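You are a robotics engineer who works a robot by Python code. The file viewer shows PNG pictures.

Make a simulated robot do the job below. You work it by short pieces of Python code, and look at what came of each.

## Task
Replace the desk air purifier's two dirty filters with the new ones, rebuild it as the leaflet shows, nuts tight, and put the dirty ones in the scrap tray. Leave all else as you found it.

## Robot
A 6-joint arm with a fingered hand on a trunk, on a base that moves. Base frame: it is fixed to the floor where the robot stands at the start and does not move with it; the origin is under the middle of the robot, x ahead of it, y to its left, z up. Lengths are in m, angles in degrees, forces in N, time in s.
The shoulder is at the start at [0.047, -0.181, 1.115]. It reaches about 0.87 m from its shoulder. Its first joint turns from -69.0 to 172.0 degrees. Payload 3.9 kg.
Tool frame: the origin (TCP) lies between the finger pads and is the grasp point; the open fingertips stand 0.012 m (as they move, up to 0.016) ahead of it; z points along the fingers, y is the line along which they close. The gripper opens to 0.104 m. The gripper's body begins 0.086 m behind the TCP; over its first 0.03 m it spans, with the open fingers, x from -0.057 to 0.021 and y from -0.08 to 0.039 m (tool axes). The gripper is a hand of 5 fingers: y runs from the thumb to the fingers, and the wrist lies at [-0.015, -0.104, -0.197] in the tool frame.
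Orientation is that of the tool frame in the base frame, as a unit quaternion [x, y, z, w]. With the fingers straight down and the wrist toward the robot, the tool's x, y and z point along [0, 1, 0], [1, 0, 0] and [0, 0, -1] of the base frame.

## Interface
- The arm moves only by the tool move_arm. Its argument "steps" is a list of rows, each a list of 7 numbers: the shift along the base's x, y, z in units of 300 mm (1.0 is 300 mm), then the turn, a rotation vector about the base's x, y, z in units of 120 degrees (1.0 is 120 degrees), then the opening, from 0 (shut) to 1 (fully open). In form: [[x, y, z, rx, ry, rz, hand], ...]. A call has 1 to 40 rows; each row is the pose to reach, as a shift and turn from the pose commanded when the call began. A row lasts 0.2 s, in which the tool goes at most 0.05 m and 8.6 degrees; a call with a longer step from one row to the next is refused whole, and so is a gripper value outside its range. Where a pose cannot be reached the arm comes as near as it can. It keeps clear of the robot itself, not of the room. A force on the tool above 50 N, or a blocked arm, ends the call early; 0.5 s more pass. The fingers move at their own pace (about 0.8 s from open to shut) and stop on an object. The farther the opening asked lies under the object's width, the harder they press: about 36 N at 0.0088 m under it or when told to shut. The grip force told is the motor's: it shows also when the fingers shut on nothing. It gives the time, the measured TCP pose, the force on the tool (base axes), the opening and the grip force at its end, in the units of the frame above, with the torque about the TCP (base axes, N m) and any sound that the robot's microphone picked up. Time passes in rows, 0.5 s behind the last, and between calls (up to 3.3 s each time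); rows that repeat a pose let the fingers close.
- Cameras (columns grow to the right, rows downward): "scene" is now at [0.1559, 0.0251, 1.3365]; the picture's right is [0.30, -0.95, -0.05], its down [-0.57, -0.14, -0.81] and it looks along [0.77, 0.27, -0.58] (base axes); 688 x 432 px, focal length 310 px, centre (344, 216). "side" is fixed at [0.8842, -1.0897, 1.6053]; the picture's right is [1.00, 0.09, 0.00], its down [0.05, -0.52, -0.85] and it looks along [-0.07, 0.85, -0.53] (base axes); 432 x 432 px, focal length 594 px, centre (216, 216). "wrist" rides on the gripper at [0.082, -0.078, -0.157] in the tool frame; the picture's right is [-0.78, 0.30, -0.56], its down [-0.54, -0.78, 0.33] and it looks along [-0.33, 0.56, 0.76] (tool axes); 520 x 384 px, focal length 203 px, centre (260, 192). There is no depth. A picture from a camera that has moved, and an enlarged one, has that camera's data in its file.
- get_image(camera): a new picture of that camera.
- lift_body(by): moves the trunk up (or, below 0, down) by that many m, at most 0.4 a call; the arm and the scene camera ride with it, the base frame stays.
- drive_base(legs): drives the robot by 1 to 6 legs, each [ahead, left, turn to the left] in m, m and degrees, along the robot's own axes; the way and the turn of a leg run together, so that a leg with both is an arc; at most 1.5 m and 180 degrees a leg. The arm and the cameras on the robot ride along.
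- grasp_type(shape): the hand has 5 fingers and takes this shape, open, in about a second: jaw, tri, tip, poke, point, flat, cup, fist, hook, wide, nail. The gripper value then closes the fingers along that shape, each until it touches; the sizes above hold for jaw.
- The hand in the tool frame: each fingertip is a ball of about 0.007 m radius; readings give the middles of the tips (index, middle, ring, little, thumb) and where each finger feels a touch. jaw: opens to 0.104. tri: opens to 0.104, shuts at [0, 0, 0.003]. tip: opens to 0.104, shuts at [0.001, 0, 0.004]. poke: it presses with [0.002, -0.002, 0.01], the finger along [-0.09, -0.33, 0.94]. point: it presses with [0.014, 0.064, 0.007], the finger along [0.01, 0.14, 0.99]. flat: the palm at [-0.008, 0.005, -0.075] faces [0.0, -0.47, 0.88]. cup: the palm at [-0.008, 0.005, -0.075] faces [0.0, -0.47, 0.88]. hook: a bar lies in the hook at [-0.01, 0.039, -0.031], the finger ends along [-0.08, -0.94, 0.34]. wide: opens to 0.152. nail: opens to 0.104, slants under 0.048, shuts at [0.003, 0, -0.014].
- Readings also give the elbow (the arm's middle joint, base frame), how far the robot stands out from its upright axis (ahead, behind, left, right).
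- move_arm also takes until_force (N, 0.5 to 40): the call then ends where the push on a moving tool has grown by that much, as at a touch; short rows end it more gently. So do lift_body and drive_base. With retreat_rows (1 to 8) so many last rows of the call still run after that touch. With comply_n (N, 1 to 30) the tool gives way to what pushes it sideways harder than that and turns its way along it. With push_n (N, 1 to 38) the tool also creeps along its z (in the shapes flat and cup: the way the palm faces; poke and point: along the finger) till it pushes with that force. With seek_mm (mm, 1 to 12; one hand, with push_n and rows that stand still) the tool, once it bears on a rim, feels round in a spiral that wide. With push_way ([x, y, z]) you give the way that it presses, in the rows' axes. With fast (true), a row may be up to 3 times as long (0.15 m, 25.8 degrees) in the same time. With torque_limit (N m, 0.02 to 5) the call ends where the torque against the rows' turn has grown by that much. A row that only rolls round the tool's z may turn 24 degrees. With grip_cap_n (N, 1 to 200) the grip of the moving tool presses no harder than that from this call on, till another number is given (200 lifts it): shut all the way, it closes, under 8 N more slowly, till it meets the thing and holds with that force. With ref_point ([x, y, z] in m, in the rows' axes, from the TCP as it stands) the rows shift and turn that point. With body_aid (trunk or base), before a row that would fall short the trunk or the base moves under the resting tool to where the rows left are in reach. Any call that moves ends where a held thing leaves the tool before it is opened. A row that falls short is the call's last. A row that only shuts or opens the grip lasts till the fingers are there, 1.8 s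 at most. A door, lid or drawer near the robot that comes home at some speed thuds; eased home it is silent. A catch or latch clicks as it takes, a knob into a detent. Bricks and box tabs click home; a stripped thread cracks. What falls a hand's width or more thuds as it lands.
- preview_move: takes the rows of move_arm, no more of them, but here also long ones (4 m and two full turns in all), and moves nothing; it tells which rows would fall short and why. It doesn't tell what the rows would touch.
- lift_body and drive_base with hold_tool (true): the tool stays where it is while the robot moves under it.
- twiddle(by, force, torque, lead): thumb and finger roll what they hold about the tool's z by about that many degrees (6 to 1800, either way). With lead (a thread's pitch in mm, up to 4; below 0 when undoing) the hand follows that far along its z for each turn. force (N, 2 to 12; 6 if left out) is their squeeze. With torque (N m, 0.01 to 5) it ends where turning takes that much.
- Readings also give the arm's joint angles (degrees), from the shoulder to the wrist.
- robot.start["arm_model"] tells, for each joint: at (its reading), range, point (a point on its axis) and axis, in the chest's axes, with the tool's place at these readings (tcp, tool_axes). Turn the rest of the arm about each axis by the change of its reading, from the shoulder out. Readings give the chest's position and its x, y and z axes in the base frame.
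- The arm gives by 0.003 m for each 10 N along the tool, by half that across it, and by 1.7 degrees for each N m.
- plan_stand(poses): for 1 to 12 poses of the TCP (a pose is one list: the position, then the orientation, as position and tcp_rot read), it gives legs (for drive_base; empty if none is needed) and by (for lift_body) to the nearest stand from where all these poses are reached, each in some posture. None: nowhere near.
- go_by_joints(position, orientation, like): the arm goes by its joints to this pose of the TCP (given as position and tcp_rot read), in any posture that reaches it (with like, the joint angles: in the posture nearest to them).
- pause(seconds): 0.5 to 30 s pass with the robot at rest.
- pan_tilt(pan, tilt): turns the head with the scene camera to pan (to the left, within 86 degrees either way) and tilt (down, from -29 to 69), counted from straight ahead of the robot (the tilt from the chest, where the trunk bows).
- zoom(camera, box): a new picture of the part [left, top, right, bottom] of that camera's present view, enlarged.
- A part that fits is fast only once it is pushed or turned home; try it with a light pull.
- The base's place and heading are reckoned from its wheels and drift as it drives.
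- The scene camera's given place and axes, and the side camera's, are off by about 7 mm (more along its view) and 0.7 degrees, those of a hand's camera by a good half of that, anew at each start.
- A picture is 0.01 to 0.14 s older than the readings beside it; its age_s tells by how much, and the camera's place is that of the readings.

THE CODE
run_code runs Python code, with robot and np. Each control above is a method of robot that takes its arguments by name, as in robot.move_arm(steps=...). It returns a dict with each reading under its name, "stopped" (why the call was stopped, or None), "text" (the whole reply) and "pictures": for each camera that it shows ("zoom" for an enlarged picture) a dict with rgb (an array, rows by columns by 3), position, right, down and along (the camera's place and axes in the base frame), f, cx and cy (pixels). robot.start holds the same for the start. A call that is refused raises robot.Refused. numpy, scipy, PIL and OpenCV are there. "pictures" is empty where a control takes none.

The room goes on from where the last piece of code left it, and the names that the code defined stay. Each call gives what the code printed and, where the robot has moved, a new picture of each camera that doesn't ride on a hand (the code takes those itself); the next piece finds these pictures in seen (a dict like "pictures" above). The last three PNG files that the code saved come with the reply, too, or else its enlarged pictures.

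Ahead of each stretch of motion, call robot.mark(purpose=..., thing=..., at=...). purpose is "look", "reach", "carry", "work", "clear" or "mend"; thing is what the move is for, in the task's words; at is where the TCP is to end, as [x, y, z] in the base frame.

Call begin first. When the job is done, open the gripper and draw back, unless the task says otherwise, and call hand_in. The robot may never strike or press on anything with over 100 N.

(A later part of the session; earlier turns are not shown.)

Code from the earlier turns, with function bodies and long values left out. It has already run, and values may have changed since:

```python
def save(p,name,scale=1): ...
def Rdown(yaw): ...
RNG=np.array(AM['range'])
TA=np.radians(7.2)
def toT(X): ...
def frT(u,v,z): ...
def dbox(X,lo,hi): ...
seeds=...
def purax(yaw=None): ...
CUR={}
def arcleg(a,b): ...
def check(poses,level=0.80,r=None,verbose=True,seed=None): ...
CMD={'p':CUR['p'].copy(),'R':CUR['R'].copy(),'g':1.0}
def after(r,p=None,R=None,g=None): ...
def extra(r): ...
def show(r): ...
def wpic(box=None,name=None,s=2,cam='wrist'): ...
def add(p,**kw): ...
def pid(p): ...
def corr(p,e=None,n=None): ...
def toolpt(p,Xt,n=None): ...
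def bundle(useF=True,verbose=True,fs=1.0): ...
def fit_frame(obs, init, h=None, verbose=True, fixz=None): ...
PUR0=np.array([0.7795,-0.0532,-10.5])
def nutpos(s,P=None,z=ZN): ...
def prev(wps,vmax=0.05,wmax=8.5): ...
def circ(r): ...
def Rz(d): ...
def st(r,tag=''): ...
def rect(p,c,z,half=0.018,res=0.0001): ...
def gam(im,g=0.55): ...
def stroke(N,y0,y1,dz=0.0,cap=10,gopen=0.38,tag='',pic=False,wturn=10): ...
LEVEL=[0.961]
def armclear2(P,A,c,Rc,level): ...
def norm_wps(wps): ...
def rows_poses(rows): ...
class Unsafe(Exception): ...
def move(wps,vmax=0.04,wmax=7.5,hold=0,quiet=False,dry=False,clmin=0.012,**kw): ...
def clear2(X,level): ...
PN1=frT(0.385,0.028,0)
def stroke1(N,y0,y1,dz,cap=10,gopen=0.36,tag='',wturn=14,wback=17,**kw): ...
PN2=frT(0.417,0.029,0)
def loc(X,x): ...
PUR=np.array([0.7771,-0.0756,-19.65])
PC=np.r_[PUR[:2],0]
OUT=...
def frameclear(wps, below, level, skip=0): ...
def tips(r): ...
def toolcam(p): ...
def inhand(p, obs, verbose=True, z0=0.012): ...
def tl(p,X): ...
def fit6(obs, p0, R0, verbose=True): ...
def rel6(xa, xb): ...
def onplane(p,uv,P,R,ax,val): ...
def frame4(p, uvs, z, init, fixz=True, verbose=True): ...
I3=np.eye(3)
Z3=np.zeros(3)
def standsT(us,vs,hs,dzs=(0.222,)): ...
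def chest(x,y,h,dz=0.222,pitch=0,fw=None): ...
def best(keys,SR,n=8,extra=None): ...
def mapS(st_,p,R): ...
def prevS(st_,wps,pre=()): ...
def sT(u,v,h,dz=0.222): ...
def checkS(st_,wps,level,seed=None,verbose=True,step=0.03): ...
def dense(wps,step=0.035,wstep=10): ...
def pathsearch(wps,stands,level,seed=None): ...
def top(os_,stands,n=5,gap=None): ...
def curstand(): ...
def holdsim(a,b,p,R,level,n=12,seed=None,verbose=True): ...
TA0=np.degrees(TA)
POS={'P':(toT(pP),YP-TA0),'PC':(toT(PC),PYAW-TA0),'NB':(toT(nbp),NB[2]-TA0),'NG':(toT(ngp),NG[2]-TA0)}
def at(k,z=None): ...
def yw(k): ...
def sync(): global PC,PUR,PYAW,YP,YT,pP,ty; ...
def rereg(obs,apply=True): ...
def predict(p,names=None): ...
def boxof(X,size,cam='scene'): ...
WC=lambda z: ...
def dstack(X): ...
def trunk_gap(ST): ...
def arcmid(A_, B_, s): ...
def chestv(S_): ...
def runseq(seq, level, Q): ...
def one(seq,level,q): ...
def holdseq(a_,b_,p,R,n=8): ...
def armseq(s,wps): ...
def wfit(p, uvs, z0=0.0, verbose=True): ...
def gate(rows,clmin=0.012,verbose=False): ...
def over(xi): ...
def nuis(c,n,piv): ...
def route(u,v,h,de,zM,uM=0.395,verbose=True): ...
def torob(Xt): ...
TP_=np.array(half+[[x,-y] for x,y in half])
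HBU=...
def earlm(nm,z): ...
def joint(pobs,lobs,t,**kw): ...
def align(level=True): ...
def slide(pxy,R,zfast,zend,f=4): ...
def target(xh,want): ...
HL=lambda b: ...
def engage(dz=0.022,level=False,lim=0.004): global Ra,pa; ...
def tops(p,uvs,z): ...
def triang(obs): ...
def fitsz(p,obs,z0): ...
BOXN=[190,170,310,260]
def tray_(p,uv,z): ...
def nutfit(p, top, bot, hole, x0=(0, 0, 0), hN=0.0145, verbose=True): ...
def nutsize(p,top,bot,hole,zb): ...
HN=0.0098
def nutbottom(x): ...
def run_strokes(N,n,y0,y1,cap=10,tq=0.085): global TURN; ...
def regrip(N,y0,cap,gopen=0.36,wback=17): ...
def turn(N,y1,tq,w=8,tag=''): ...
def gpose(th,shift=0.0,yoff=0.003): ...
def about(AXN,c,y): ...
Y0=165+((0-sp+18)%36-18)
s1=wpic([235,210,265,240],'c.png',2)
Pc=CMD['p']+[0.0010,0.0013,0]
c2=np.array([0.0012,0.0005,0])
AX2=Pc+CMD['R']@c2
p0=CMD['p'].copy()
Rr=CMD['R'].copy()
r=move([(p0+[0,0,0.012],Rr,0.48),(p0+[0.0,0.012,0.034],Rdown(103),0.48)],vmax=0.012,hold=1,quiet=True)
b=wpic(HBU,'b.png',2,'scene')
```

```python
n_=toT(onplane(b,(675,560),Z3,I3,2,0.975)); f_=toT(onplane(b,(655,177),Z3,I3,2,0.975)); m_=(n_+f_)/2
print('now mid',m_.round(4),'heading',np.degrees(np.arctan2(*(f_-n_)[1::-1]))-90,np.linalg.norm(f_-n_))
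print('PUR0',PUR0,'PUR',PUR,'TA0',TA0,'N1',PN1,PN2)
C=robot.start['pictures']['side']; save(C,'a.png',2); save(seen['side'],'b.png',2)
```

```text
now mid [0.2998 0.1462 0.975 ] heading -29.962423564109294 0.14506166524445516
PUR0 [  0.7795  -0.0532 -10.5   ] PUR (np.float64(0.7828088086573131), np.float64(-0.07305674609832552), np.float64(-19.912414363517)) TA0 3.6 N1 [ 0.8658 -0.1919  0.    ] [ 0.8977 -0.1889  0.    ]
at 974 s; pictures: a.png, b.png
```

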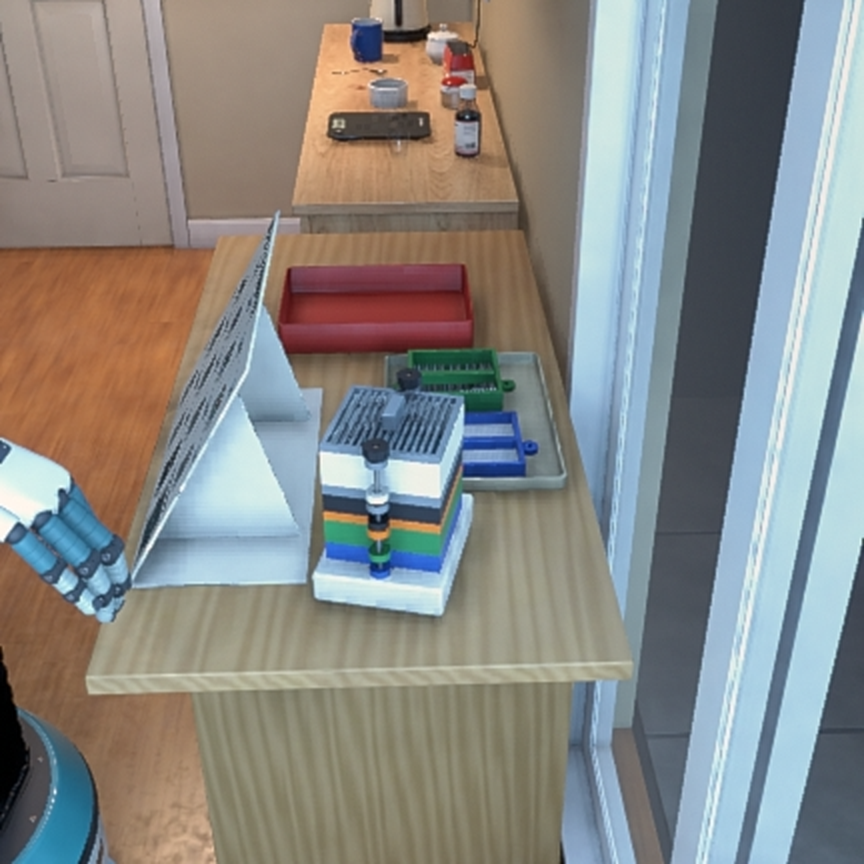

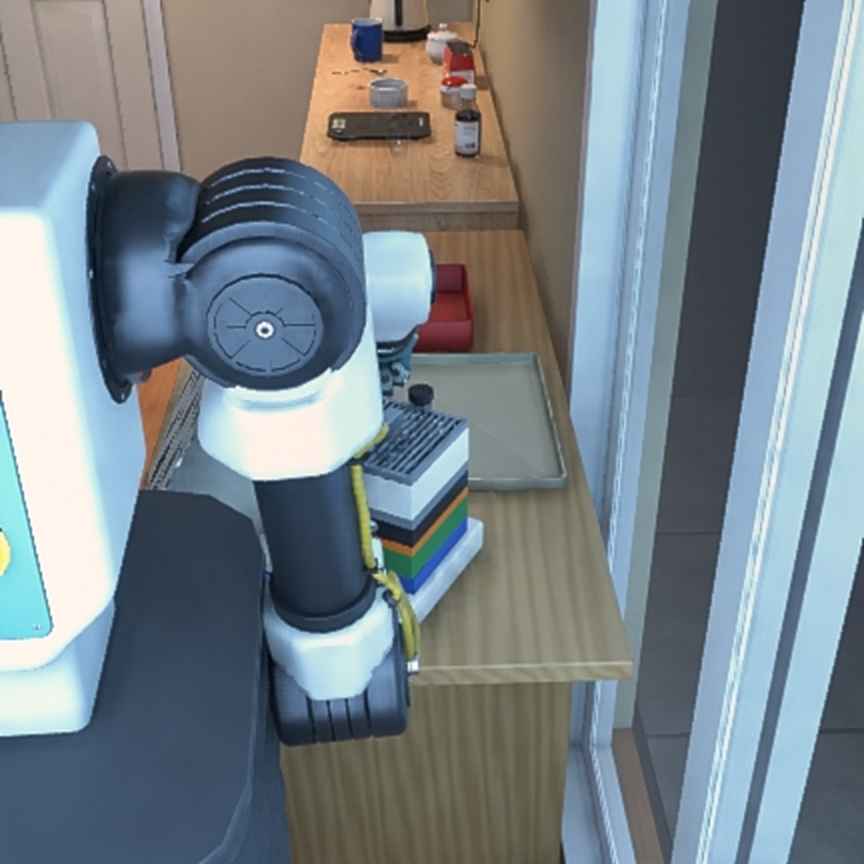

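```python
bx=wpic(BOXN,'a.png')
# before the last turn (picture s1, 3x zoom) and after it (pixels of the BOXN picture at yaw 100)
x_b=nutfit(s1,{9:(322,18),8:(203,191),7:(209,443),2:(822,250),3:(834,467),4:(731,655)},{8:(69,257),7:(74,492)},(527,336),x0=(0,0,0),hN=HN)
x_a=nutfit(bx,{0:(430,242),1:(492,255),2:(548,308),3:(572,380),4:(556,449),5:(503,487),6:(433,483),7:(373,430),8:(347,350),9:(367,280)},{8:(305,368),7:(326,446),6:(383,499)},(464,365),x0=(0,0,0),hN=HN)
def heading(p,uv1,uv2,z,yaw):
    d=tray_(p,uv2,z)-tray_(p,uv1,z); return (yaw+90-np.degrees(np.arctan2(d[1],d[0])))%180
h_b=heading(s1,(838,325),(1005,312),0.013,124); h_a=heading(bx,(585,466),(720,385),0.013,100)
print('slat heading before/after',h_b,h_a)
for nm,x,y,h in (('before',x_b,124,h_b),('after',x_a,100,h_a)): print(nm,((y+90-np.degrees(x[5]))-h)%36)
```

```text
nut mm [ 1.  -0.2 -0.9] tilt [-1.4  0.1] spin 29 h 0.0103 rms 2.3
nut mm [11.7  4.6 -2.3] tilt [-0.2  1.3] spin 12 h 0.0098 rms 1.9
slat heading before/after 66.61194273314663 63.729625387339084
before 10.883000656157634
after 6.4478237442806545
at 974 s; pictures: a.png
```

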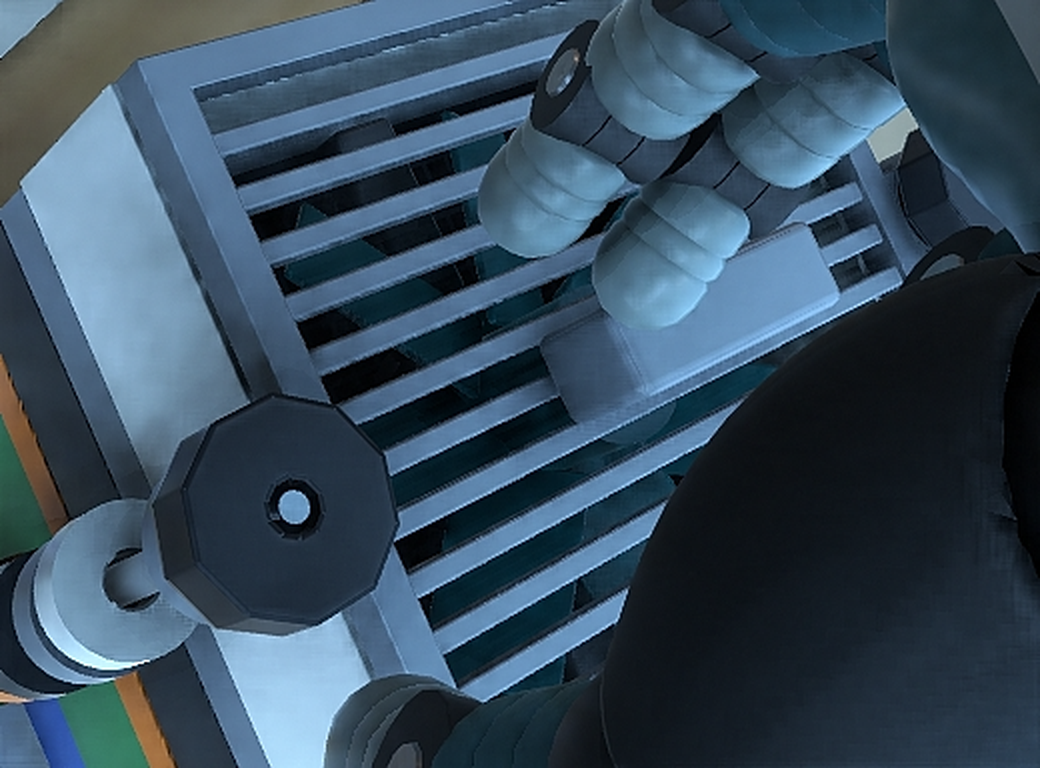

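```python
ps=wpic(None,'s.png',2,'scene'); pd=wpic(None,'d.png',2,'side'); pw=wpic(None,'w.png',2,'wrist')
print(TP_); print(CUR['r']['text'])
```

```text
[[ 0.16   0.   ]
 [ 0.16   0.04 ]
 [ 0.158  0.075]
 [ 0.14   0.12 ]
 [ 0.105  0.16 ]
 [ 0.05   0.18 ]
 [ 0.     0.188]
 [-0.06   0.195]
 [-0.12   0.2  ]
 [-0.18   0.2  ]
 [-0.22   0.17 ]
 [-0.245  0.1  ]
 [-0.245  0.   ]
 [ 0.16   0.   ]
 [ 0.16  -0.04 ]
 [ 0.158 -0.075]
 [ 0.14  -0.12 ]
 [ 0.105 -0.16 ]
 [ 0.05  -0.18 ]
 [ 0.    -0.188]
 [-0.06  -0.195]
 [-0.12  -0.2  ]
 [-0.18  -0.2  ]
 [-0.22  -0.17 ]
 [-0.245 -0.1  ]
 [-0.245  0.   ]]
t: 974.3
position: [0.7559, -0.131, 1.0076]
tcp_rot: [-0.114, 0.994, -0.001, 0.0]
contact_force: [-0.7, -0.1, -0.5]
wrist_torque: [0.01, -0.03, 0.02]
gripper_width: 0.0505
gripper_force: 0.0
shape: tri
fingertips: [[0.0091, 0.0324, 0.0049], [-0.0099, 0.0321, 0.0046], [-0.0252, -0.0069, -0.0551], [-0.0372, -0.0076, -0.0618], [-0.0001, -0.0329, 0.0022]]
joint angles: [4.1, 4.2, 0.0, 130.2, 7.7, -97.3, -2.4]
elbow: [0.7688, -0.4789, 1.0196]
joints allow a turn about the tool's z of: [10.0, -80.0]
trunk travel left (down, up): [-0.448, 0.009]
robot x, y, heading: [0.5702, -0.5623, 95.9]
stands out: [0.477, 0.32, 0.284, 0.295]
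chest position: [0.5768, -0.5905, 1.3439]
chest axes: [[-0.1039, 0.9946, -0.0008], [-0.9946, -0.1039, 0.0023], [0.0022, 0.001, 1.0]]
head pan, tilt: [-40.1, 55.1]
stops so far: 3
at 974 s; pictures: s.png, d.png, w.png
```

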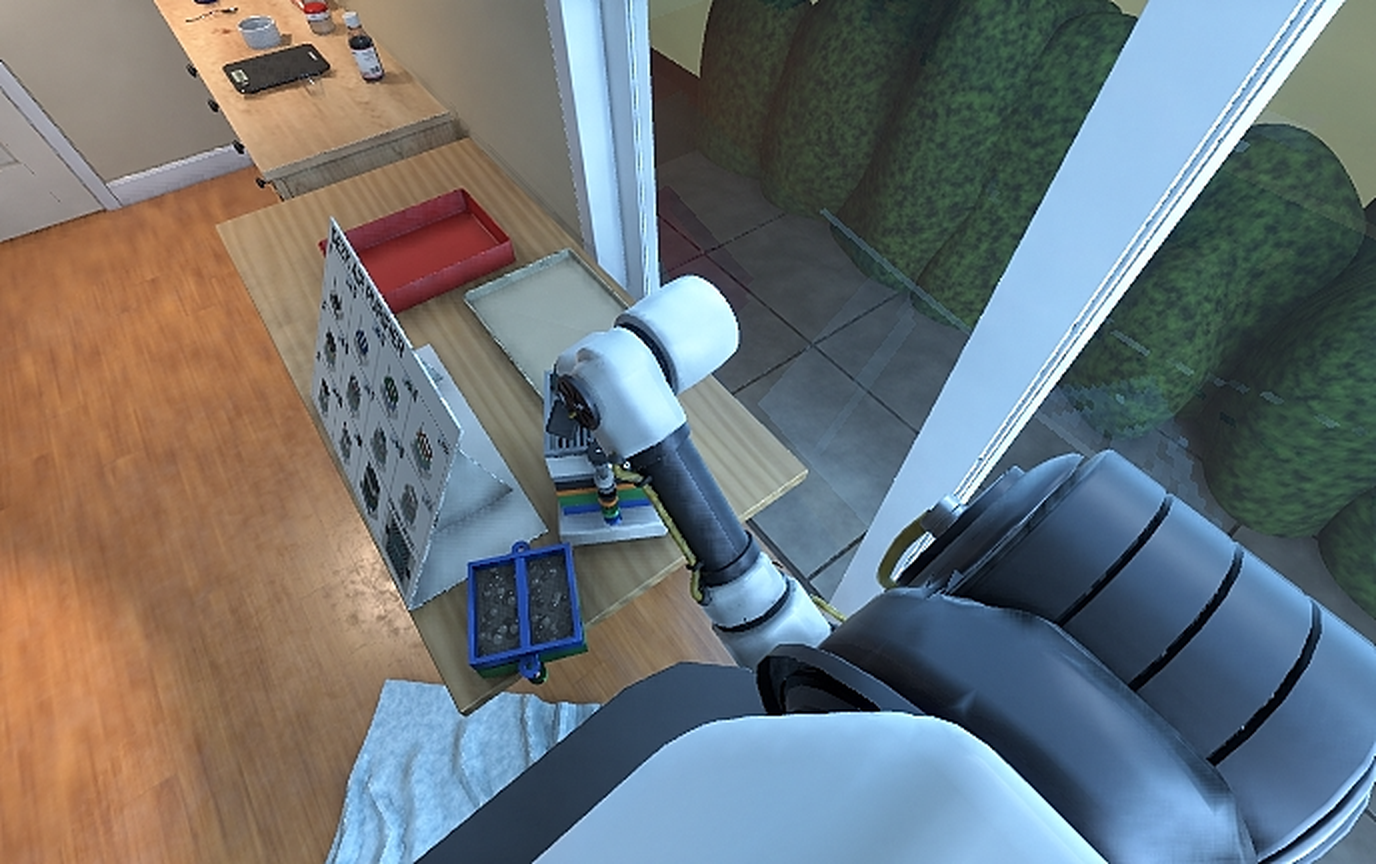

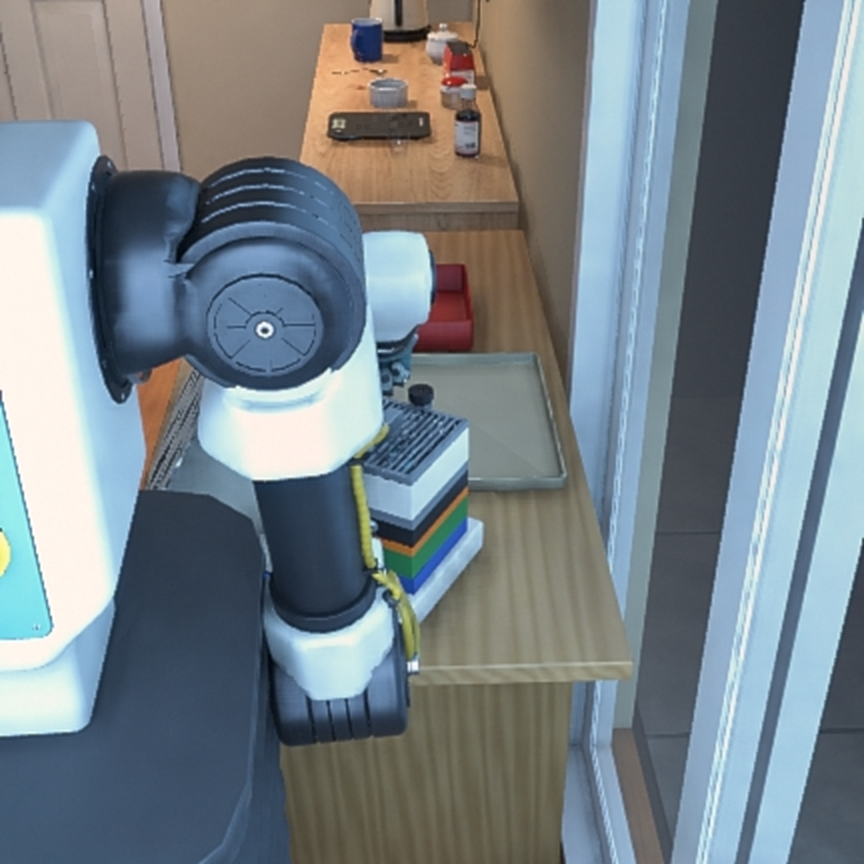

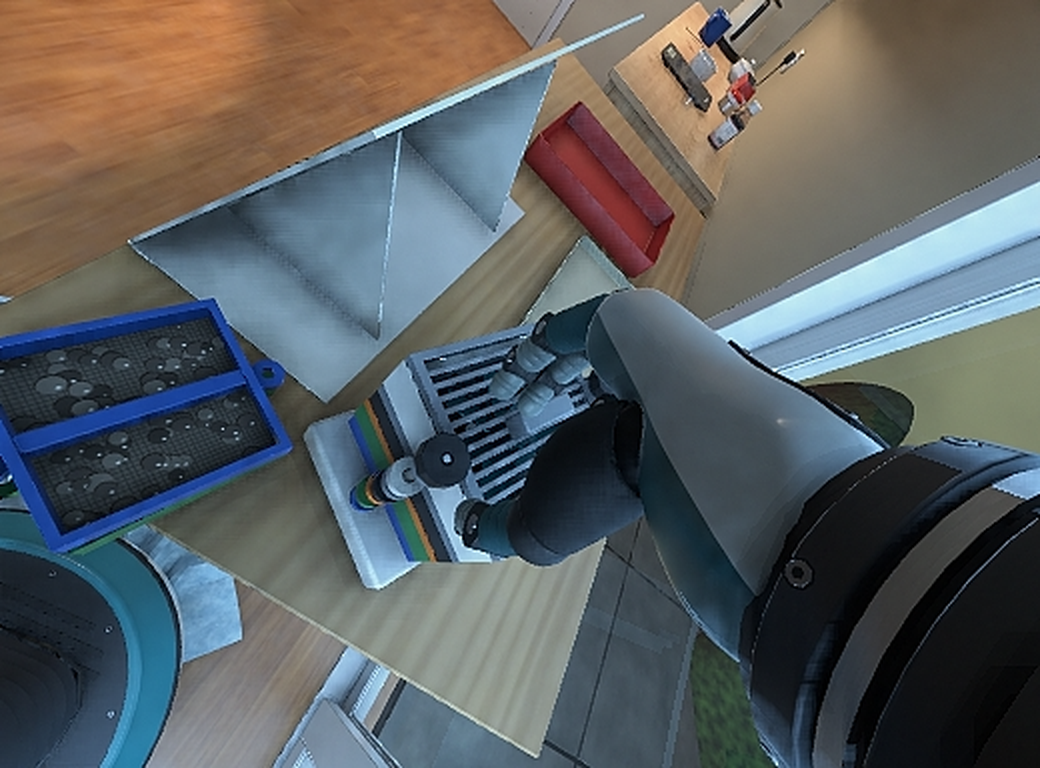

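```python
pt1=wpic([150,80,270,170],'a.png',2,'scene'); pt2=wpic([250,40,350,150],'b.png',2,'wrist'); pt3=wpic([180,110,260,190],'c.png',2,'side')
print(pt1['rgb'].shape,pt2['rgb'].shape,pt3['rgb'].shape)
```

```text
(432, 688, 3) (384, 520, 3) (432, 432, 3)
at 974 s; pictures: a.png, b.png, c.png
```

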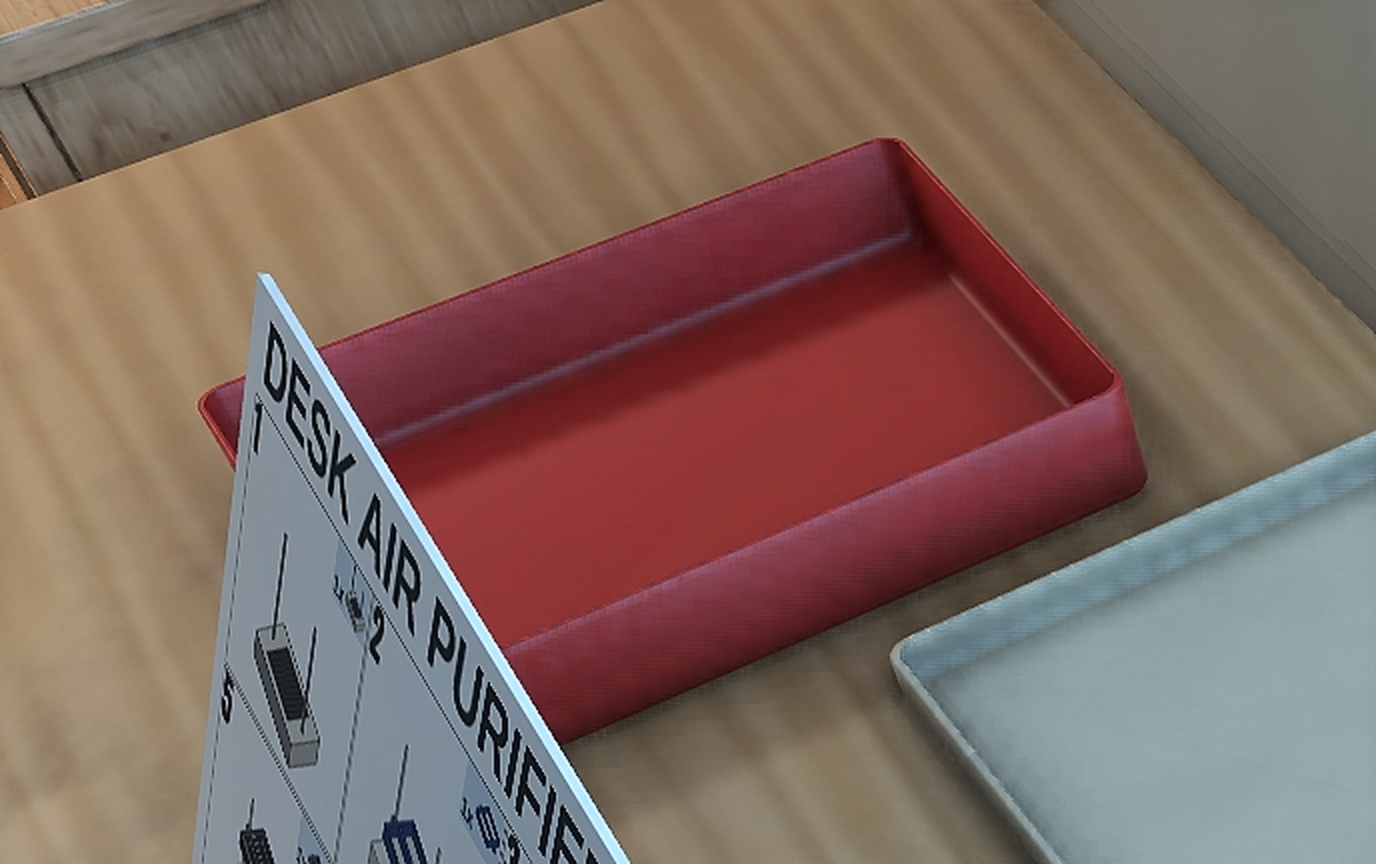

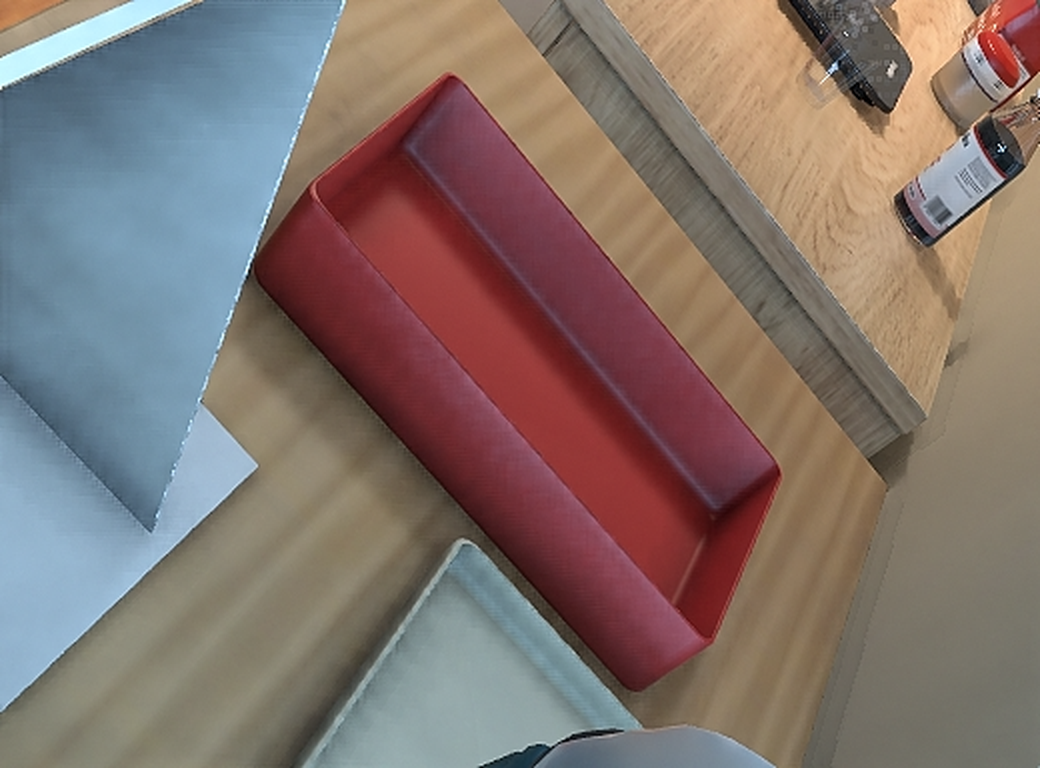

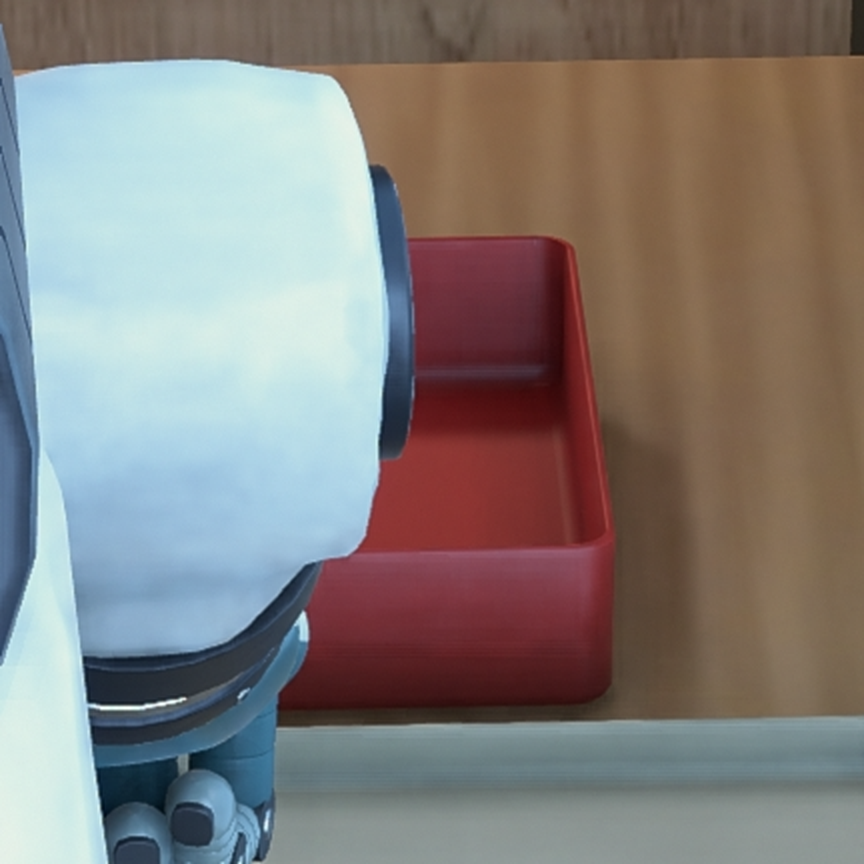

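```python
for nm,a_,b_ in [('far-left',(198,398),(449,71)),('far-right',(893,138),(781,468)),('near-right',(1122,380),(712,640)),('nr bottom',(1148,482),(638,692))]:
    print(nm,toT(triang([(pt1,a_),(pt2,b_)])).round(4))
I3=np.eye(3); Z3=np.zeros(3)
for z in (0.83,0.84,0.85):
    print(z,[toT(onplane(pt1,uv,Z3,I3,2,z)).round(3)[:2].tolist() for uv in [(198,398),(893,138),(1122,380),(505,650)]],[toT(onplane(pt2,uv,Z3,I3,2,z)).round(3)[:2].tolist() for uv in [(449,71),(781,468),(712,640),(312,187)]])
print(toT(onplane(pt1,(1148,482),Z3,I3,2,0.785)),toT(onplane(pt2,(638,692),Z3,I3,2,0.785)),toT(onplane(pt2,(254,270),Z3,I3,2,0.785)))
print(seeds, RNG)
```

```text
far-left [0.1397 0.8304 0.8428]
far-right [0.4122 0.8335 0.842 ]
near-right [0.4132 0.6413 0.8436]
nr bottom [0.4131 0.6411 0.7976]
0.83 [[0.143, 0.854], [0.422, 0.853], [0.423, 0.659], [0.183, 0.654]] [[0.134, 0.859], [0.415, 0.863], [0.418, 0.668], [0.137, 0.666]]
0.84 [[0.143, 0.838], [0.417, 0.837], [0.418, 0.646], [0.182, 0.641]] [[0.137, 0.833], [0.409, 0.837], [0.412, 0.648], [0.139, 0.646]]
0.85 [[0.142, 0.822], [0.413, 0.821], [0.414, 0.633], [0.181, 0.627]] [[0.139, 0.808], [0.403, 0.812], [0.406, 0.629], [0.141, 0.626]]
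[0.4213 0.6563 0.785 ] [0.4168 0.663  0.785 ] [0.1386 0.6613 0.785 ]
{'down': [20, 25, 0, 110, 20, -80, 0], 'downflip': [20, 35, 0, 100, -140, 80, 140], 'up': [-30, 125, 0, 120, 60, 0, 0], 'up2': [-20, 120, 0, 120, -30, 40, 100], 'down3': [20, 45, 0, 130, 80, -90, -30]} [[ -66.  170.]
 [ -23.  147.]
 [   0.    0.]
 [   2.  144.]
 [-164.  164.]
 [-115.  115.]
 [-172.  172.]]
at 974 s; pictures: none, as the robot has not moved
```

```python
TAd=np.degrees(TA)
POS['tF']=(np.array([0.341,0.740,0.805]),0.0); POS['tN']=(np.array([0.213,0.740,0.811]),0.0)
print('pick blue from here')
_=check(dense([(CMD['p'],CMD['R']),(frT(0.20,0.05,1.0),130),(at('dblue',0.90),yw('dblue')),(at('dblue'),yw('dblue'))]),0.962)
st=standsT(np.arange(-0.50,-0.24,0.03),np.arange(0.2,0.85,0.04),np.arange(-50,70,8),(0.222,))
g_=trunk_gap(st); st=[s for s,g in zip(st,g_) if g>0.05]; print(len(st))
oF=pathsearch([(at('tF',0.92),yw('tF')),(at('tF'),yw('tF')),(at('tN',0.92),yw('tN')),(at('tN'),yw('tN'))],st,0.962)
oC=pathsearch([(at('dgreen',0.90),yw('dgreen')-180),(at('dgreen'),yw('dgreen')-180)],st,0.962)
print('tray');top([oF],st); print('C');top([oC],st); print('both');top([oF,oC],st,10)
```

```text
pick blue from here
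[0.274 0.092 1.007] [  4.   5.   0. 130.   9. -97.  -2.] elT [ 0.27 -0.26  1.02] err 0.000 cl 0.153 mg 14 sv 0.066
[0.249 0.078 1.005] [  3.   2.   0. 132.  12. -99. -10.] elT [ 0.25 -0.26  1.02] err 0.000 cl 0.153 mg 12 sv 0.062
[0.225 0.064 1.002] [   2.   -2.    0.  134.   14. -101.  -19.] elT [ 0.23 -0.27  1.02] err 0.000 cl 0.147 mg 10 sv 0.060
[0.2  0.05 1.  ] [   2.   -6.    0.  135.   15. -105.  -27.] elT [ 0.21 -0.27  1.02] err 0.000 cl 0.142 mg 9 sv 0.057
[0.18  0.049 0.975] [   1.   -9.    0.  131.   16. -103.  -36.] elT [ 0.19 -0.28  1.02] err 0.000 cl 0.117 mg 12 sv 0.064
[0.159 0.048 0.95 ] [   0.  -11.    0.  126.   17. -102.  -44.] elT [ 0.18 -0.28  1.02] err 0.000 cl 0.093 mg 12 sv 0.072
[0.139 0.047 0.925] [   0.  -13.    0.  121.   18. -100.  -52.] elT [ 0.17 -0.28  1.02] err 0.000 cl 0.072 mg 10 sv 0.079
[0.118 0.046 0.9  ] [   1.  -15.    0.  115.   18. -100.  -60.] elT [ 0.15 -0.28  1.03] err 0.000 cl 0.055 mg 8 sv 0.088
[0.118 0.046 0.877] [ -0. -14.   0. 112.  19. -95. -62.] elT [ 0.16 -0.28  1.02] err 0.000 cl 0.055 mg 9 sv 0.094
[0.118 0.046 0.853] [ -1. -13.   0. 109.  20. -91. -63.] elT [ 0.17 -0.29  1.02] err 0.000 cl 0.055 mg 10 sv 0.101
[0.118 0.046 0.83 ] [ -2. -12.   0. 105.  21. -87. -64.] elT [ 0.17 -0.29  1.02] err 0.000 cl 0.049 mg 11 sv 0.107
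2295
tray
  u -0.35 v 0.84 h 30 dz 0.22 score 1.34 (cl 0.046 mg 32 sv 0.080 sc 14) [  3.  10.   0.  87.  -8. -57.  32.]
  u -0.35 v 0.80 h 30 dz 0.22 score 1.21 (cl 0.039 mg 27 sv 0.073 sc 12) [  6.   4.   0.  84. -14. -57.  32.]
  u -0.32 v 0.84 h 22 dz 0.22 score 1.11 (cl 0.066 mg 23 sv 0.082 sc 6) [  5.   0.   0.  87. -13. -57.  22.]
  u -0.32 v 0.84 h 30 dz 0.22 score 1.06 (cl 0.032 mg 31 sv 0.098 sc 7) [ -2.   9.   0.  93. -10. -58.  32.]
  u -0.35 v 0.76 h 30 dz 0.22 score 1.03 (cl 0.033 mg 21 sv 0.062 sc 8) [  9.  -1.   0.  80. -20. -57.  33.]
C
  u -0.32 v 0.20 h 54 dz 0.22 score 0.05 (cl 0.001 mg 4 sv 0.013 sc 20) [-44.  27.   0. 113. -19. -69. 100.]
  u -0.29 v 0.20 h 54 dz 0.22 score 0.03 (cl 0.001 mg 7 sv 0.032 sc 15) [-46.  21.   0. 115. -24. -68.  99.]
  u -0.26 v 0.20 h 54 dz 0.22 score 0.01 (cl 0.000 mg 7 sv 0.045 sc 9) [-49.  16.   0. 117. -29. -67.  98.]
  u -0.29 v 0.24 h 46 dz 0.22 score -0.08 (cl -0.002 mg 8 sv 0.025 sc 18) [-44.  24.   0. 114. -22. -64.  93.]
  u -0.32 v 0.24 h 46 dz 0.22 score -0.08 (cl -0.002 mg 7 sv 0.011 sc 22) [-41.  28.   0. 111. -17. -65.  93.]
both
at 974 s; pictures: none, as the robot has not moved
```

```python
LN=np.array([-(1.047-0.783),0,0.151-0.004]); LN/=np.linalg.norm(LN)
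def dleaf(Xt):
    a=(Xt-np.array([0.002,0,0.783]))@LN
    b=np.maximum(Xt[...,0]-0.185,Xt[...,2]-1.05)
    dv=np.maximum(0.132-Xt[...,1],Xt[...,1]-0.565)
    du=np.maximum(a,b)
    return np.where((du>0)&(dv>0),np.hypot(du,dv),np.maximum(du,dv))
def clear2(X,level):
    Xt=toT(X); pu,pv=purax()
    d=dbox(Xt,[0,0,0.745],[0.55,1.1,0.785])
    d=np.minimum(d,0.595-Xt[...,0])
    d=np.minimum(d,dbox(Xt,[0.578,-0.20,0],[0.7,-0.10,2.5]))
    d=np.minimum(d,dbox(Xt,[0.56,0.54,0],[0.7,2,2.5]))
    d=np.minimum(d,dleaf(Xt))
    d=np.minimum(d,dbox(Xt,[0.138,0.642,0.77],[0.417,0.838,0.845]))
    Xp=np.stack([(X-PC)@pu,(X-PC)@pv,X[...,2]],-1)
    d=np.minimum(d,dbox(Xp,[-.072,-.09,0.77],[.072,.09,0.982]))
    return d
st=standsT(np.arange(-0.50,-0.20,0.03),np.arange(0.0,0.95,0.04),np.arange(-50,70,8),(0.222,))
g_=trunk_gap(st); st=[s for s,g in zip(st,g_) if g>0.04]; print(len(st))
oF=pathsearch([(at('tF',0.90),yw('tF')),(at('tF'),yw('tF')),(at('tN',0.90),yw('tN')),(at('tN'),yw('tN'))],st,0.962)
oC=pathsearch([(at('dgreen',0.87),yw('dgreen')-180),(at('dgreen'),yw('dgreen')-180)],st,0.962)
print('tray');top([oF],st); print('C');top([oC],st); print('both');top([oF,oC],st,10)
```

```text
3529
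tray
  u -0.35 v 0.76 h 46 dz 0.22 score 1.65 (cl 0.066 mg 35 sv 0.099 sc 10) [ -5.  16.   0.  92. -12. -61.  51.]
  u -0.35 v 0.84 h 38 dz 0.22 score 1.61 (cl 0.073 mg 35 sv 0.097 sc 13) [ -6.  19.   0.  92.  -5. -57.  43.]
  u -0.32 v 0.88 h 30 dz 0.22 score 1.60 (cl 0.073 mg 33 sv 0.099 sc 9) [ -5.  15.   0.  94.  -4. -57.  34.]
  u -0.35 v 0.72 h 46 dz 0.22 score 1.56 (cl 0.067 mg 33 sv 0.094 sc 11) [ -0.  11.   0.  89. -17. -62.  50.]
  u -0.35 v 0.80 h 38 dz 0.22 score 1.56 (cl 0.073 mg 35 sv 0.094 sc 12) [ -1.  13.   0.  90. -10. -59.  42.]
C
  u -0.41 v 0.28 h 14 dz 0.22 score 1.50 (cl 0.045 mg 28 sv 0.107 sc 13) [  6.   5.   0.  82. -17. -58.  40.]
  u -0.50 v 0.04 h 46 dz 0.22 score 1.50 (cl 0.045 mg 33 sv 0.112 sc 20) [ 11.  11.   0.  72. -24. -69.  71.]
  u -0.47 v 0.24 h 22 dz 0.22 score 1.50 (cl 0.045 mg 32 sv 0.107 sc 19) [ 12.   9.   0.  73. -18. -58.  48.]
  u -0.44 v 0.36 h 22 dz 0.22 score 1.50 (cl 0.045 mg 48 sv 0.110 sc 26) [  1.  25.   0.  80.  -2. -54.  48.]
  u -0.47 v 0.36 h 6 dz 0.22 score 1.50 (cl 0.045 mg 29 sv 0.091 sc 16) [ 25.   7.   0.  56. -11. -48.  30.]
both
at 974 s; pictures: none, as the robot has not moved
```

```python
print(OUT.shape, OUT.min(0),OUT.max(0))
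def rel2w(S_,k):
    # k: (ahead,left,z,yaw rel) riding with the base
    t=np.radians(S_[2]); return np.array([S_[0]+k[0]*np.cos(t)-k[1]*np.sin(t),S_[1]+k[0]*np.sin(t)+k[1]*np.cos(t),k[2]]),S_[2]+k[3]
def w2rel(S_,p,y):
    t=np.radians(S_[2]); d=p[:2]-np.array(S_[:2]); return (d[0]*np.cos(t)+d[1]*np.sin(t),-d[0]*np.sin(t)+d[1]*np.cos(t),p[2],(y-S_[2]+180)%360-180)
st=standsT(np.arange(-0.42,-0.33,0.02),np.arange(0.0,0.95,0.04),np.arange(-10,70,6),(0.222,))
yC=yw('dgreen')-180
for (u,z) in [(-0.05,0.93),(-0.02,0.98),(0.02,1.05),(0.08,1.11)]:
    oC=pathsearch([(at('dgreen'),yC),(at('dgreen',0.87),yC),(frT(u,0.02,z),TAd-8)],st,0.962)
    oF=pathsearch([(at('tF'),yw('tF')),(at('tF',0.90),yw('tF')),(at('tN',0.90),yw('tN')),(at('tN'),yw('tN')),(at('tN',0.90),yw('tN')),(frT(u,0.70,z),TAd)],st,0.962)
    print(u,z,'C');top([oC],st,3);print('tray');top([oF],st,3)
```

```text
(34, 2) [-0.084  -0.0615] [0.084  0.0615]
-0.05 0.93 C
  u -0.42 v 0.40 h -4 dz 0.22 score 1.36 (cl 0.041 mg 25 sv 0.082 sc 12) [ -6.  27.   0. 118.  20. -72.  14.]
  u -0.42 v 0.44 h -4 dz 0.22 score 1.31 (cl 0.039 mg 29 sv 0.080 sc 16) [ -7.  36.   0. 114.  27. -66.  16.]
  u -0.40 v 0.36 h -4 dz 0.22 score 1.29 (cl 0.042 mg 20 sv 0.078 sc 7) [ -9.  19.   0. 123.  13. -76.  11.]
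tray
  u -0.38 v 0.92 h 26 dz 0.22 score 0.26 (cl 0.073 mg 3 sv 0.020 sc 20) [-54.  43.   0. 140. -10. -60.  67.]
  u -0.42 v 0.80 h 44 dz 0.22 score 0.22 (cl 0.073 mg 3 sv 0.035 sc 4) [-40.  11.   0. 141. -20. -75.  50.]
  u -0.40 v 0.88 h 32 dz 0.22 score 0.21 (cl 0.073 mg 3 sv 0.016 sc 21) [-47.  29.   0. 141. -11. -67.  57.]
-0.02 0.98 C
  u -0.42 v 0.40 h -4 dz 0.22 score 1.29 (cl 0.041 mg 25 sv 0.077 sc 12) [  3.  26.   0. 118.  22. -82.  13.]
  u -0.42 v 0.36 h -4 dz 0.22 score 1.26 (cl 0.042 mg 20 sv 0.079 sc 7) [  4.  16.   0. 121.  13. -87.   9.]
  u -0.42 v 0.44 h -10 dz 0.22 score 1.26 (cl 0.038 mg 23 sv 0.077 sc 10) [ 11.  22.   0. 110.  23. -83.   3.]
tray
  u -0.42 v 0.64 h 68 dz 0.22 score 0.07 (cl 0.043 mg 1 sv 0.042 sc 0) [ -25.    6.    0.  143.  -29. -101.   59.]
  u -0.42 v 0.76 h 44 dz 0.22 score -0.21 (cl 0.073 mg 0 sv 0.015 sc -1) [-23.   5.   0. 143. -20. -92.  38.]
0.02 1.05 C
  u -0.42 v 0.40 h -4 dz 0.22 score 1.29 (cl 0.041 mg 20 sv 0.077 sc 12) [ 17.  24.   0. 116.  22. -94.  11.]
  u -0.42 v 0.44 h -4 dz 0.22 score 1.27 (cl 0.039 mg 26 sv 0.076 sc 16) [ 16.  33.   0. 113.  30. -89.  13.]
  u -0.42 v 0.44 h -10 dz 0.22 score 1.26 (cl 0.038 mg 21 sv 0.077 sc 10) [ 25.  19.   0. 107.  22. -93.   1.]
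tray
  u -0.42 v 0.64 h 56 dz 0.22 score 0.15 (cl 0.073 mg 2 sv 0.009 sc 3) [   1.    1.    0.  139.  -30. -113.   34.]
  u -0.42 v 0.60 h 62 dz 0.22 score 0.01 (cl 0.065 mg 0 sv 0.012 sc 6) [   2.    3.    0.  137.  -31. -115.   40.]
  u -0.40 v 0.60 h 62 dz 0.22 score -0.25 (cl 0.051 mg 2 sv 0.051 sc -1) [   1.   -4.    0.  139.  -38. -112.   34.]
0.08 1.11 C
  u -0.40 v 0.48 h -4 dz 0.22 score 1.26 (cl 0.038 mg 20 sv 0.085 sc 21) [ 31.  33.   0. 101.  33. -94.   7.]
  u -0.38 v 0.48 h -4 dz 0.22 score 1.25 (cl 0.038 mg 21 sv 0.075 sc 22) [ 27.  37.   0. 106.  37. -93.  10.]
  u -0.42 v 0.48 h -4 dz 0.22 score 1.25 (cl 0.038 mg 21 sv 0.083 sc 20) [ 35.  29.   0.  96.  29. -94.   4.]
tray
  u -0.38 v 0.60 h 50 dz 0.22 score -0.33 (cl 0.073 mg 0 sv 0.020 sc -1) [  22.  -12.    0.  128.  -42. -114.   18.]
  u -0.38 v 0.64 h 44 dz 0.22 score -0.67 (cl 0.073 mg 1 sv 0.018 sc -4) [  21.  -14.    0.  130.  -41. -113.   13.]
  u -0.36 v 0.56 h 56 dz 0.22 score -0.71 (cl 0.050 mg 0 sv 0.049 sc -4) [  21.  -14.    0.  128.  -48. -114.   21.]
at 974 s; pictures: none, as the robot has not moved
```

```python
stA=standsT(np.arange(-0.42,-0.33,0.02),np.arange(0.2,0.6,0.04),np.arange(-16,40,5),(0.222,))
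stB=standsT(np.arange(-0.42,-0.33,0.02),np.arange(0.5,0.95,0.04),np.arange(20,75,5),(0.222,))
SB=np.array(stB); SA=np.array(stA)
KZ=1.115
res=[]
oBf=pathsearch([(at('tF'),yw('tF')),(at('tF',0.90),yw('tF')),(at('tN',0.90),yw('tN')),(at('tN'),yw('tN'))],stB,0.962)
okB=np.where(oBf['score']>0.9)[0]; print(len(okB))
for ku,kv,ky in [(0.11,0.02,-20),(0.11,0.02,-10)]:
    K=frT(ku,kv,KZ)
    oA=pathsearch([(at('dgreen'),yC),(at('dgreen',0.87),yC),(K,ky)],stA,0.962)
    okA=np.argsort(-oA['score'])[:60]
    for ia in okA:
        if oA['score'][ia]<0.9: continue
        k=w2rel(SA[ia],K,ky)
        for ib in okB:
            p,y=rel2w(SB[ib],k); t=toT(p)
            res.append((np.hypot(t[0]-0.277,t[1]-0.74),np.linalg.norm(SA[ia,:2]-SB[ib,:2]),SB[ib,2]-SA[ia,2],oA['score'][ia],oBf['score'][ib],ia,ib,ku,kv,ky,y))
res=np.array(res); cost=res[:,0]*2+res[:,1]+np.radians(np.abs(res[:,2]))*0.3-0.3*np.minimum(res[:,3],res[:,4])
for r_ in res[np.argsort(cost)[:12]]:
    a_=SA[int(r_[5])]; b_=SB[int(r_[6])]
    print(r_[:5].round(2),toT(np.r_[a_[:2],0])[:2].round(2),a_[2],toT(np.r_[b_[:2],0])[:2].round(2),b_[2],r_[7:].round(2))
```

```text
151
[ 0.01  0.1  61.    1.19  1.24] [-0.34  0.48] -6.0 [-0.34  0.58] 55.0 [  0.11   0.02 -10.    51.  ]
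[ 0.03  0.06 61.    1.15  1.2 ] [-0.36  0.52] -1.0 [-0.36  0.58] 60.0 [  0.11   0.02 -20.    41.  ]
[ 0.04  0.06 61.    1.21  1.24] [-0.34  0.52] -6.0 [-0.34  0.58] 55.0 [  0.11   0.02 -10.    51.  ]
[ 0.04  0.06 61.    1.21  1.24] [-0.34  0.52] -6.0 [-0.34  0.58] 55.0 [  0.11   0.02 -20.    41.  ]
[ 0.01  0.14 56.    1.19  1.29] [-0.36  0.48] -1.0 [-0.36  0.62] 55.0 [  0.11   0.02 -20.    36.  ]
[ 0.04  0.11 56.    1.3   1.24] [-0.38  0.48] -1.0 [-0.34  0.58] 55.0 [  0.11   0.02 -10.    46.  ]
[ 0.03  0.06 61.    1.1   1.2 ] [-0.36  0.52] -1.0 [-0.36  0.58] 60.0 [  0.11   0.02 -10.    51.  ]
[ 0.02  0.14 56.    1.19  1.31] [-0.34  0.48] -6.0 [-0.34  0.62] 50.0 [  0.11   0.02 -10.    46.  ]
[ 0.03  0.11 56.    1.17  1.2 ] [-0.4   0.48] 4.0 [-0.36  0.58] 60.0 [  0.11   0.02 -20.    36.  ]
[ 0.02  0.02 66.    1.21  1.01] [-0.34  0.52] -6.0 [-0.34  0.54] 60.0 [  0.11   0.02 -20.    46.  ]
[ 0.02  0.02 66.    1.21  1.01] [-0.34  0.52] -6.0 [-0.34  0.54] 60.0 [  0.11   0.02 -10.    56.  ]
[ 0.05  0.06 61.    1.26  1.2 ] [-0.38  0.52] -1.0 [-0.36  0.58] 60.0 [  0.11   0.02 -10.    51.  ]
at 974 s; pictures: none, as the robot has not moved
```

```python
HP=np.array([[x,y,z] for x in (-0.058,-0.017,0.024) for y in (-0.055,0,0.06) for z in (-0.129,-0.06,0.012)]+[[0.082+a,-0.078+b,-0.157+c] for a in (-.03,.03) for b in (-.03,.03) for c in (-.03,.03)])
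def toolclear(p,R,held=None):
    R=Rdown(R) if np.isscalar(R) else R
    P_=HP if held is None else np.vstack([HP,np.c_[OUT,np.full(len(OUT),held)],np.c_[OUT,np.full(len(OUT),-0.004)]])
    return clear2(p+P_@R.T,0.982).min()
def rideseq(a_,b_,p,y,n=16):
    k=w2rel(a_,p,y); out=[]
    for s in np.linspace(0,1,n+1):
        S_=arcmid(np.array([a_],float),np.array([b_],float),s)[0]; pp,yy=rel2w(S_,k); out.append((S_,pp,yy))
    return out
S0=curstand(); SA_=sT(-0.37,0.48,TAd-3); SB_=sT(-0.36,0.62,TAd+51)
q_=np.array(CUR['r']['joint angles'],float)
for Tt,y in [((0.33,0.12,1.10),95),((0.35,0.10,1.10),90),((0.32,0.15,1.10),90),((0.30,0.12,1.095),90),((0.36,0.13,1.10),85)]:
    p=frT(*Tt); seq=armseq(S0,[(CMD['p'],CMD['R']),(p,y)])+rideseq(S0,SA_,p,y)
    print(Tt,y,end=' '); one(seq,0.982,q_); rs=rideseq(S0,SA_,p,y)
    print('   hand clear %.3f'%min(toolclear(pp,yy) for _,pp,yy in rs),'ends',toT(rs[-1][1]).round(3),round(rs[-1][2],1))
print([tuple(toT(np.r_[s[:2],0])[:2].round(2).tolist()) for s,_,_ in rs[::2]], trunk_gap([s for s,_,_ in rs]).round(2))
print(arcleg(S0,SA_))
```

```text
(0.33, 0.12, 1.1) 95 {'err': 0.0, 'cl': 0.118, 'mg': 6.682, 'sv': 0.049, 'sc': 9.926, 'gap': 0.101} [  17.   22.    0.  131.   21. -108.   15.]
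   hand clear 0.038 ends [0.048 0.171 1.1  ] -0.6
(0.35, 0.1, 1.1) 90 {'err': 0.0, 'cl': 0.081, 'mg': 8.662, 'sv': 0.039, 'sc': 9.926, 'gap': 0.101} [  11.   30.    0.  135.   25. -106.   26.]
   hand clear 0.038 ends [0.027 0.153 1.1  ] -5.6
(0.32, 0.15, 1.1) 90 {'err': 0.0, 'cl': 0.118, 'mg': 5.658, 'sv': 0.064, 'sc': 9.926, 'gap': 0.101} [  23.   11.    0.  124.    8. -109.   10.]
   hand clear 0.038 ends [0.079 0.178 1.1  ] -5.6
(0.3, 0.12, 1.095) 90 {'err': 0.0, 'cl': 0.118, 'mg': 2.848, 'sv': 0.059, 'sc': 9.926, 'gap': 0.101} [  19.    6.    0.  130.    2. -112.    7.]
   hand clear 0.033 ends [0.051 0.201 1.095] -5.6
(0.36, 0.13, 1.1) 85 {'err': 0.0, 'cl': 0.113, 'mg': 7.786, 'sv': 0.052, 'sc': 9.926, 'gap': 0.101} [  17.   24.    0.  128.   17. -107.   22.]
   hand clear 0.038 ends [0.055 0.14  1.1  ] -10.6
[(0.06, -0.33), (-0.06, -0.28), (-0.17, -0.21), (-0.26, -0.13), (-0.33, -0.02), (-0.38, 0.1), (-0.4, 0.23), (-0.4, 0.35), (-0.37, 0.48)] [0.13 0.12 0.11 0.11 0.1  0.1  0.11 0.12 0.15 0.18 0.2  0.22 0.23 0.23
 0.23 0.23 0.21]
[0.2934970597250546, 0.9880286448739783, -95.56241436351701]
at 974 s; pictures: none, as the robot has not moved
```

```python
LEVEL[0]=0.982
pT=frT(0.36,0.13,1.10); pe,_=rel2w(SA_,w2rel(S0,pT,85))
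robot.mark(purpose='reach',thing='dirty blue filter',at=[float(v) for v in pe])
r=move([(pT,85,0.28)],vmax=0.03,grip_cap_n=15)
r=robot.drive_base(legs=[arcleg(curstand(),SA_)]); after(r); show(r); print(r['stopped'],curstand(),SA_)
ps=wpic(None,'s.png',2,'scene'); pw=wpic(None,'w.png',2,'wrist'); predict(ps); predict(pw)
```

```text
t 975.8 p [ 0.8403 -0.09    1.0997] yaw 85.2 z-axis [-0.004  0.004 -1.   ] F [-0.2, 0.6, 0.3] T [-0.02, 0.02, 0.0] w 0.0302 gf 0.0 q [17.2, 24.1, 0.0, 128.5, 16.8, -107.5, 22.0]
    fingertips: [[0.0079, 0.0207, 0.0028], [-0.0087, 0.0218, 0.0034], [-0.0251, -0.0069, -0.0558], [-0.0361, -0.0075, -0.0618], [-0.0003, -0.0185, 0.0025]]
    joints allow a turn about the tool's z of: [50.0, -90.0]
t 981.2 p [ 0.5351 -0.0778  1.0995] yaw 352.1 z-axis [ 0.003 -0.    -1.   ] F [-0.2, -0.6, 0.2] T [-0.01, 0.01, -0.01] w 0.0283 gf 0.0 q [16.9, 24.6, 0.0, 128.5, 17.3, -107.1, 22.3]
    fingertips: [[0.0094, 0.0225, 0.0039], [-0.009, 0.0215, 0.0035], [-0.0255, -0.0073, -0.055], [-0.0361, -0.0075, -0.0618], [-0.0003, -0.0222, 0.0028]]
    cut short: leg 1
None (0.0771, 0.2185, 2.5, 0.22229999999999994) (np.float64(0.09093232403283338), np.float64(0.2175137124010631), np.float64(0.33758563648299766), 0.222)
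{'foot_near': (610, 405), 'foot_far': (343, 561), 'nut1': (595, 303), 'nut2': (583, 292), 'leaf_top': (610, 286), 'rod_near': (593, 263), 'foot_front': (686, 488), 'corner': (761, 436), 'rod_far': (487, 283), 'foot_rf': (513, 362), 'foot_rn': (604, 342), 'thr_near': (594, 270), 'thr_far': (489, 291), 'ear_blue': (604, 338), 'ear_green': (602, 329), 'top_nl': (597, 306), 'top_nr': (579, 250), 'top_fr': (494, 265), 'top_fl': (505, 324), 'ear_black': (600, 310)}
{'foot_near': (396, 405), 'nut1': (499, 317), 'nut2': (501, 299), 'leaf_top': (508, 345), 'rod_near': (531, 295), 'foot_front': (338, 570), 'corner': (464, 593), 'rod_far': (425, 185), 'foot_rf': (376, 273), 'foot_rn': (462, 354), 'thr_near': (523, 302), 'thr_far': (420, 194), 'ear_blue': (464, 352), 'ear_green': (472, 345), 'top_nl': (483, 332), 'top_nr': (536, 272), 'top_fr': (458, 187), 'top_fl': (385, 235), 'ear_black': (488, 332)}
at 981 s; pictures: scene, side, s.png, w.png
```

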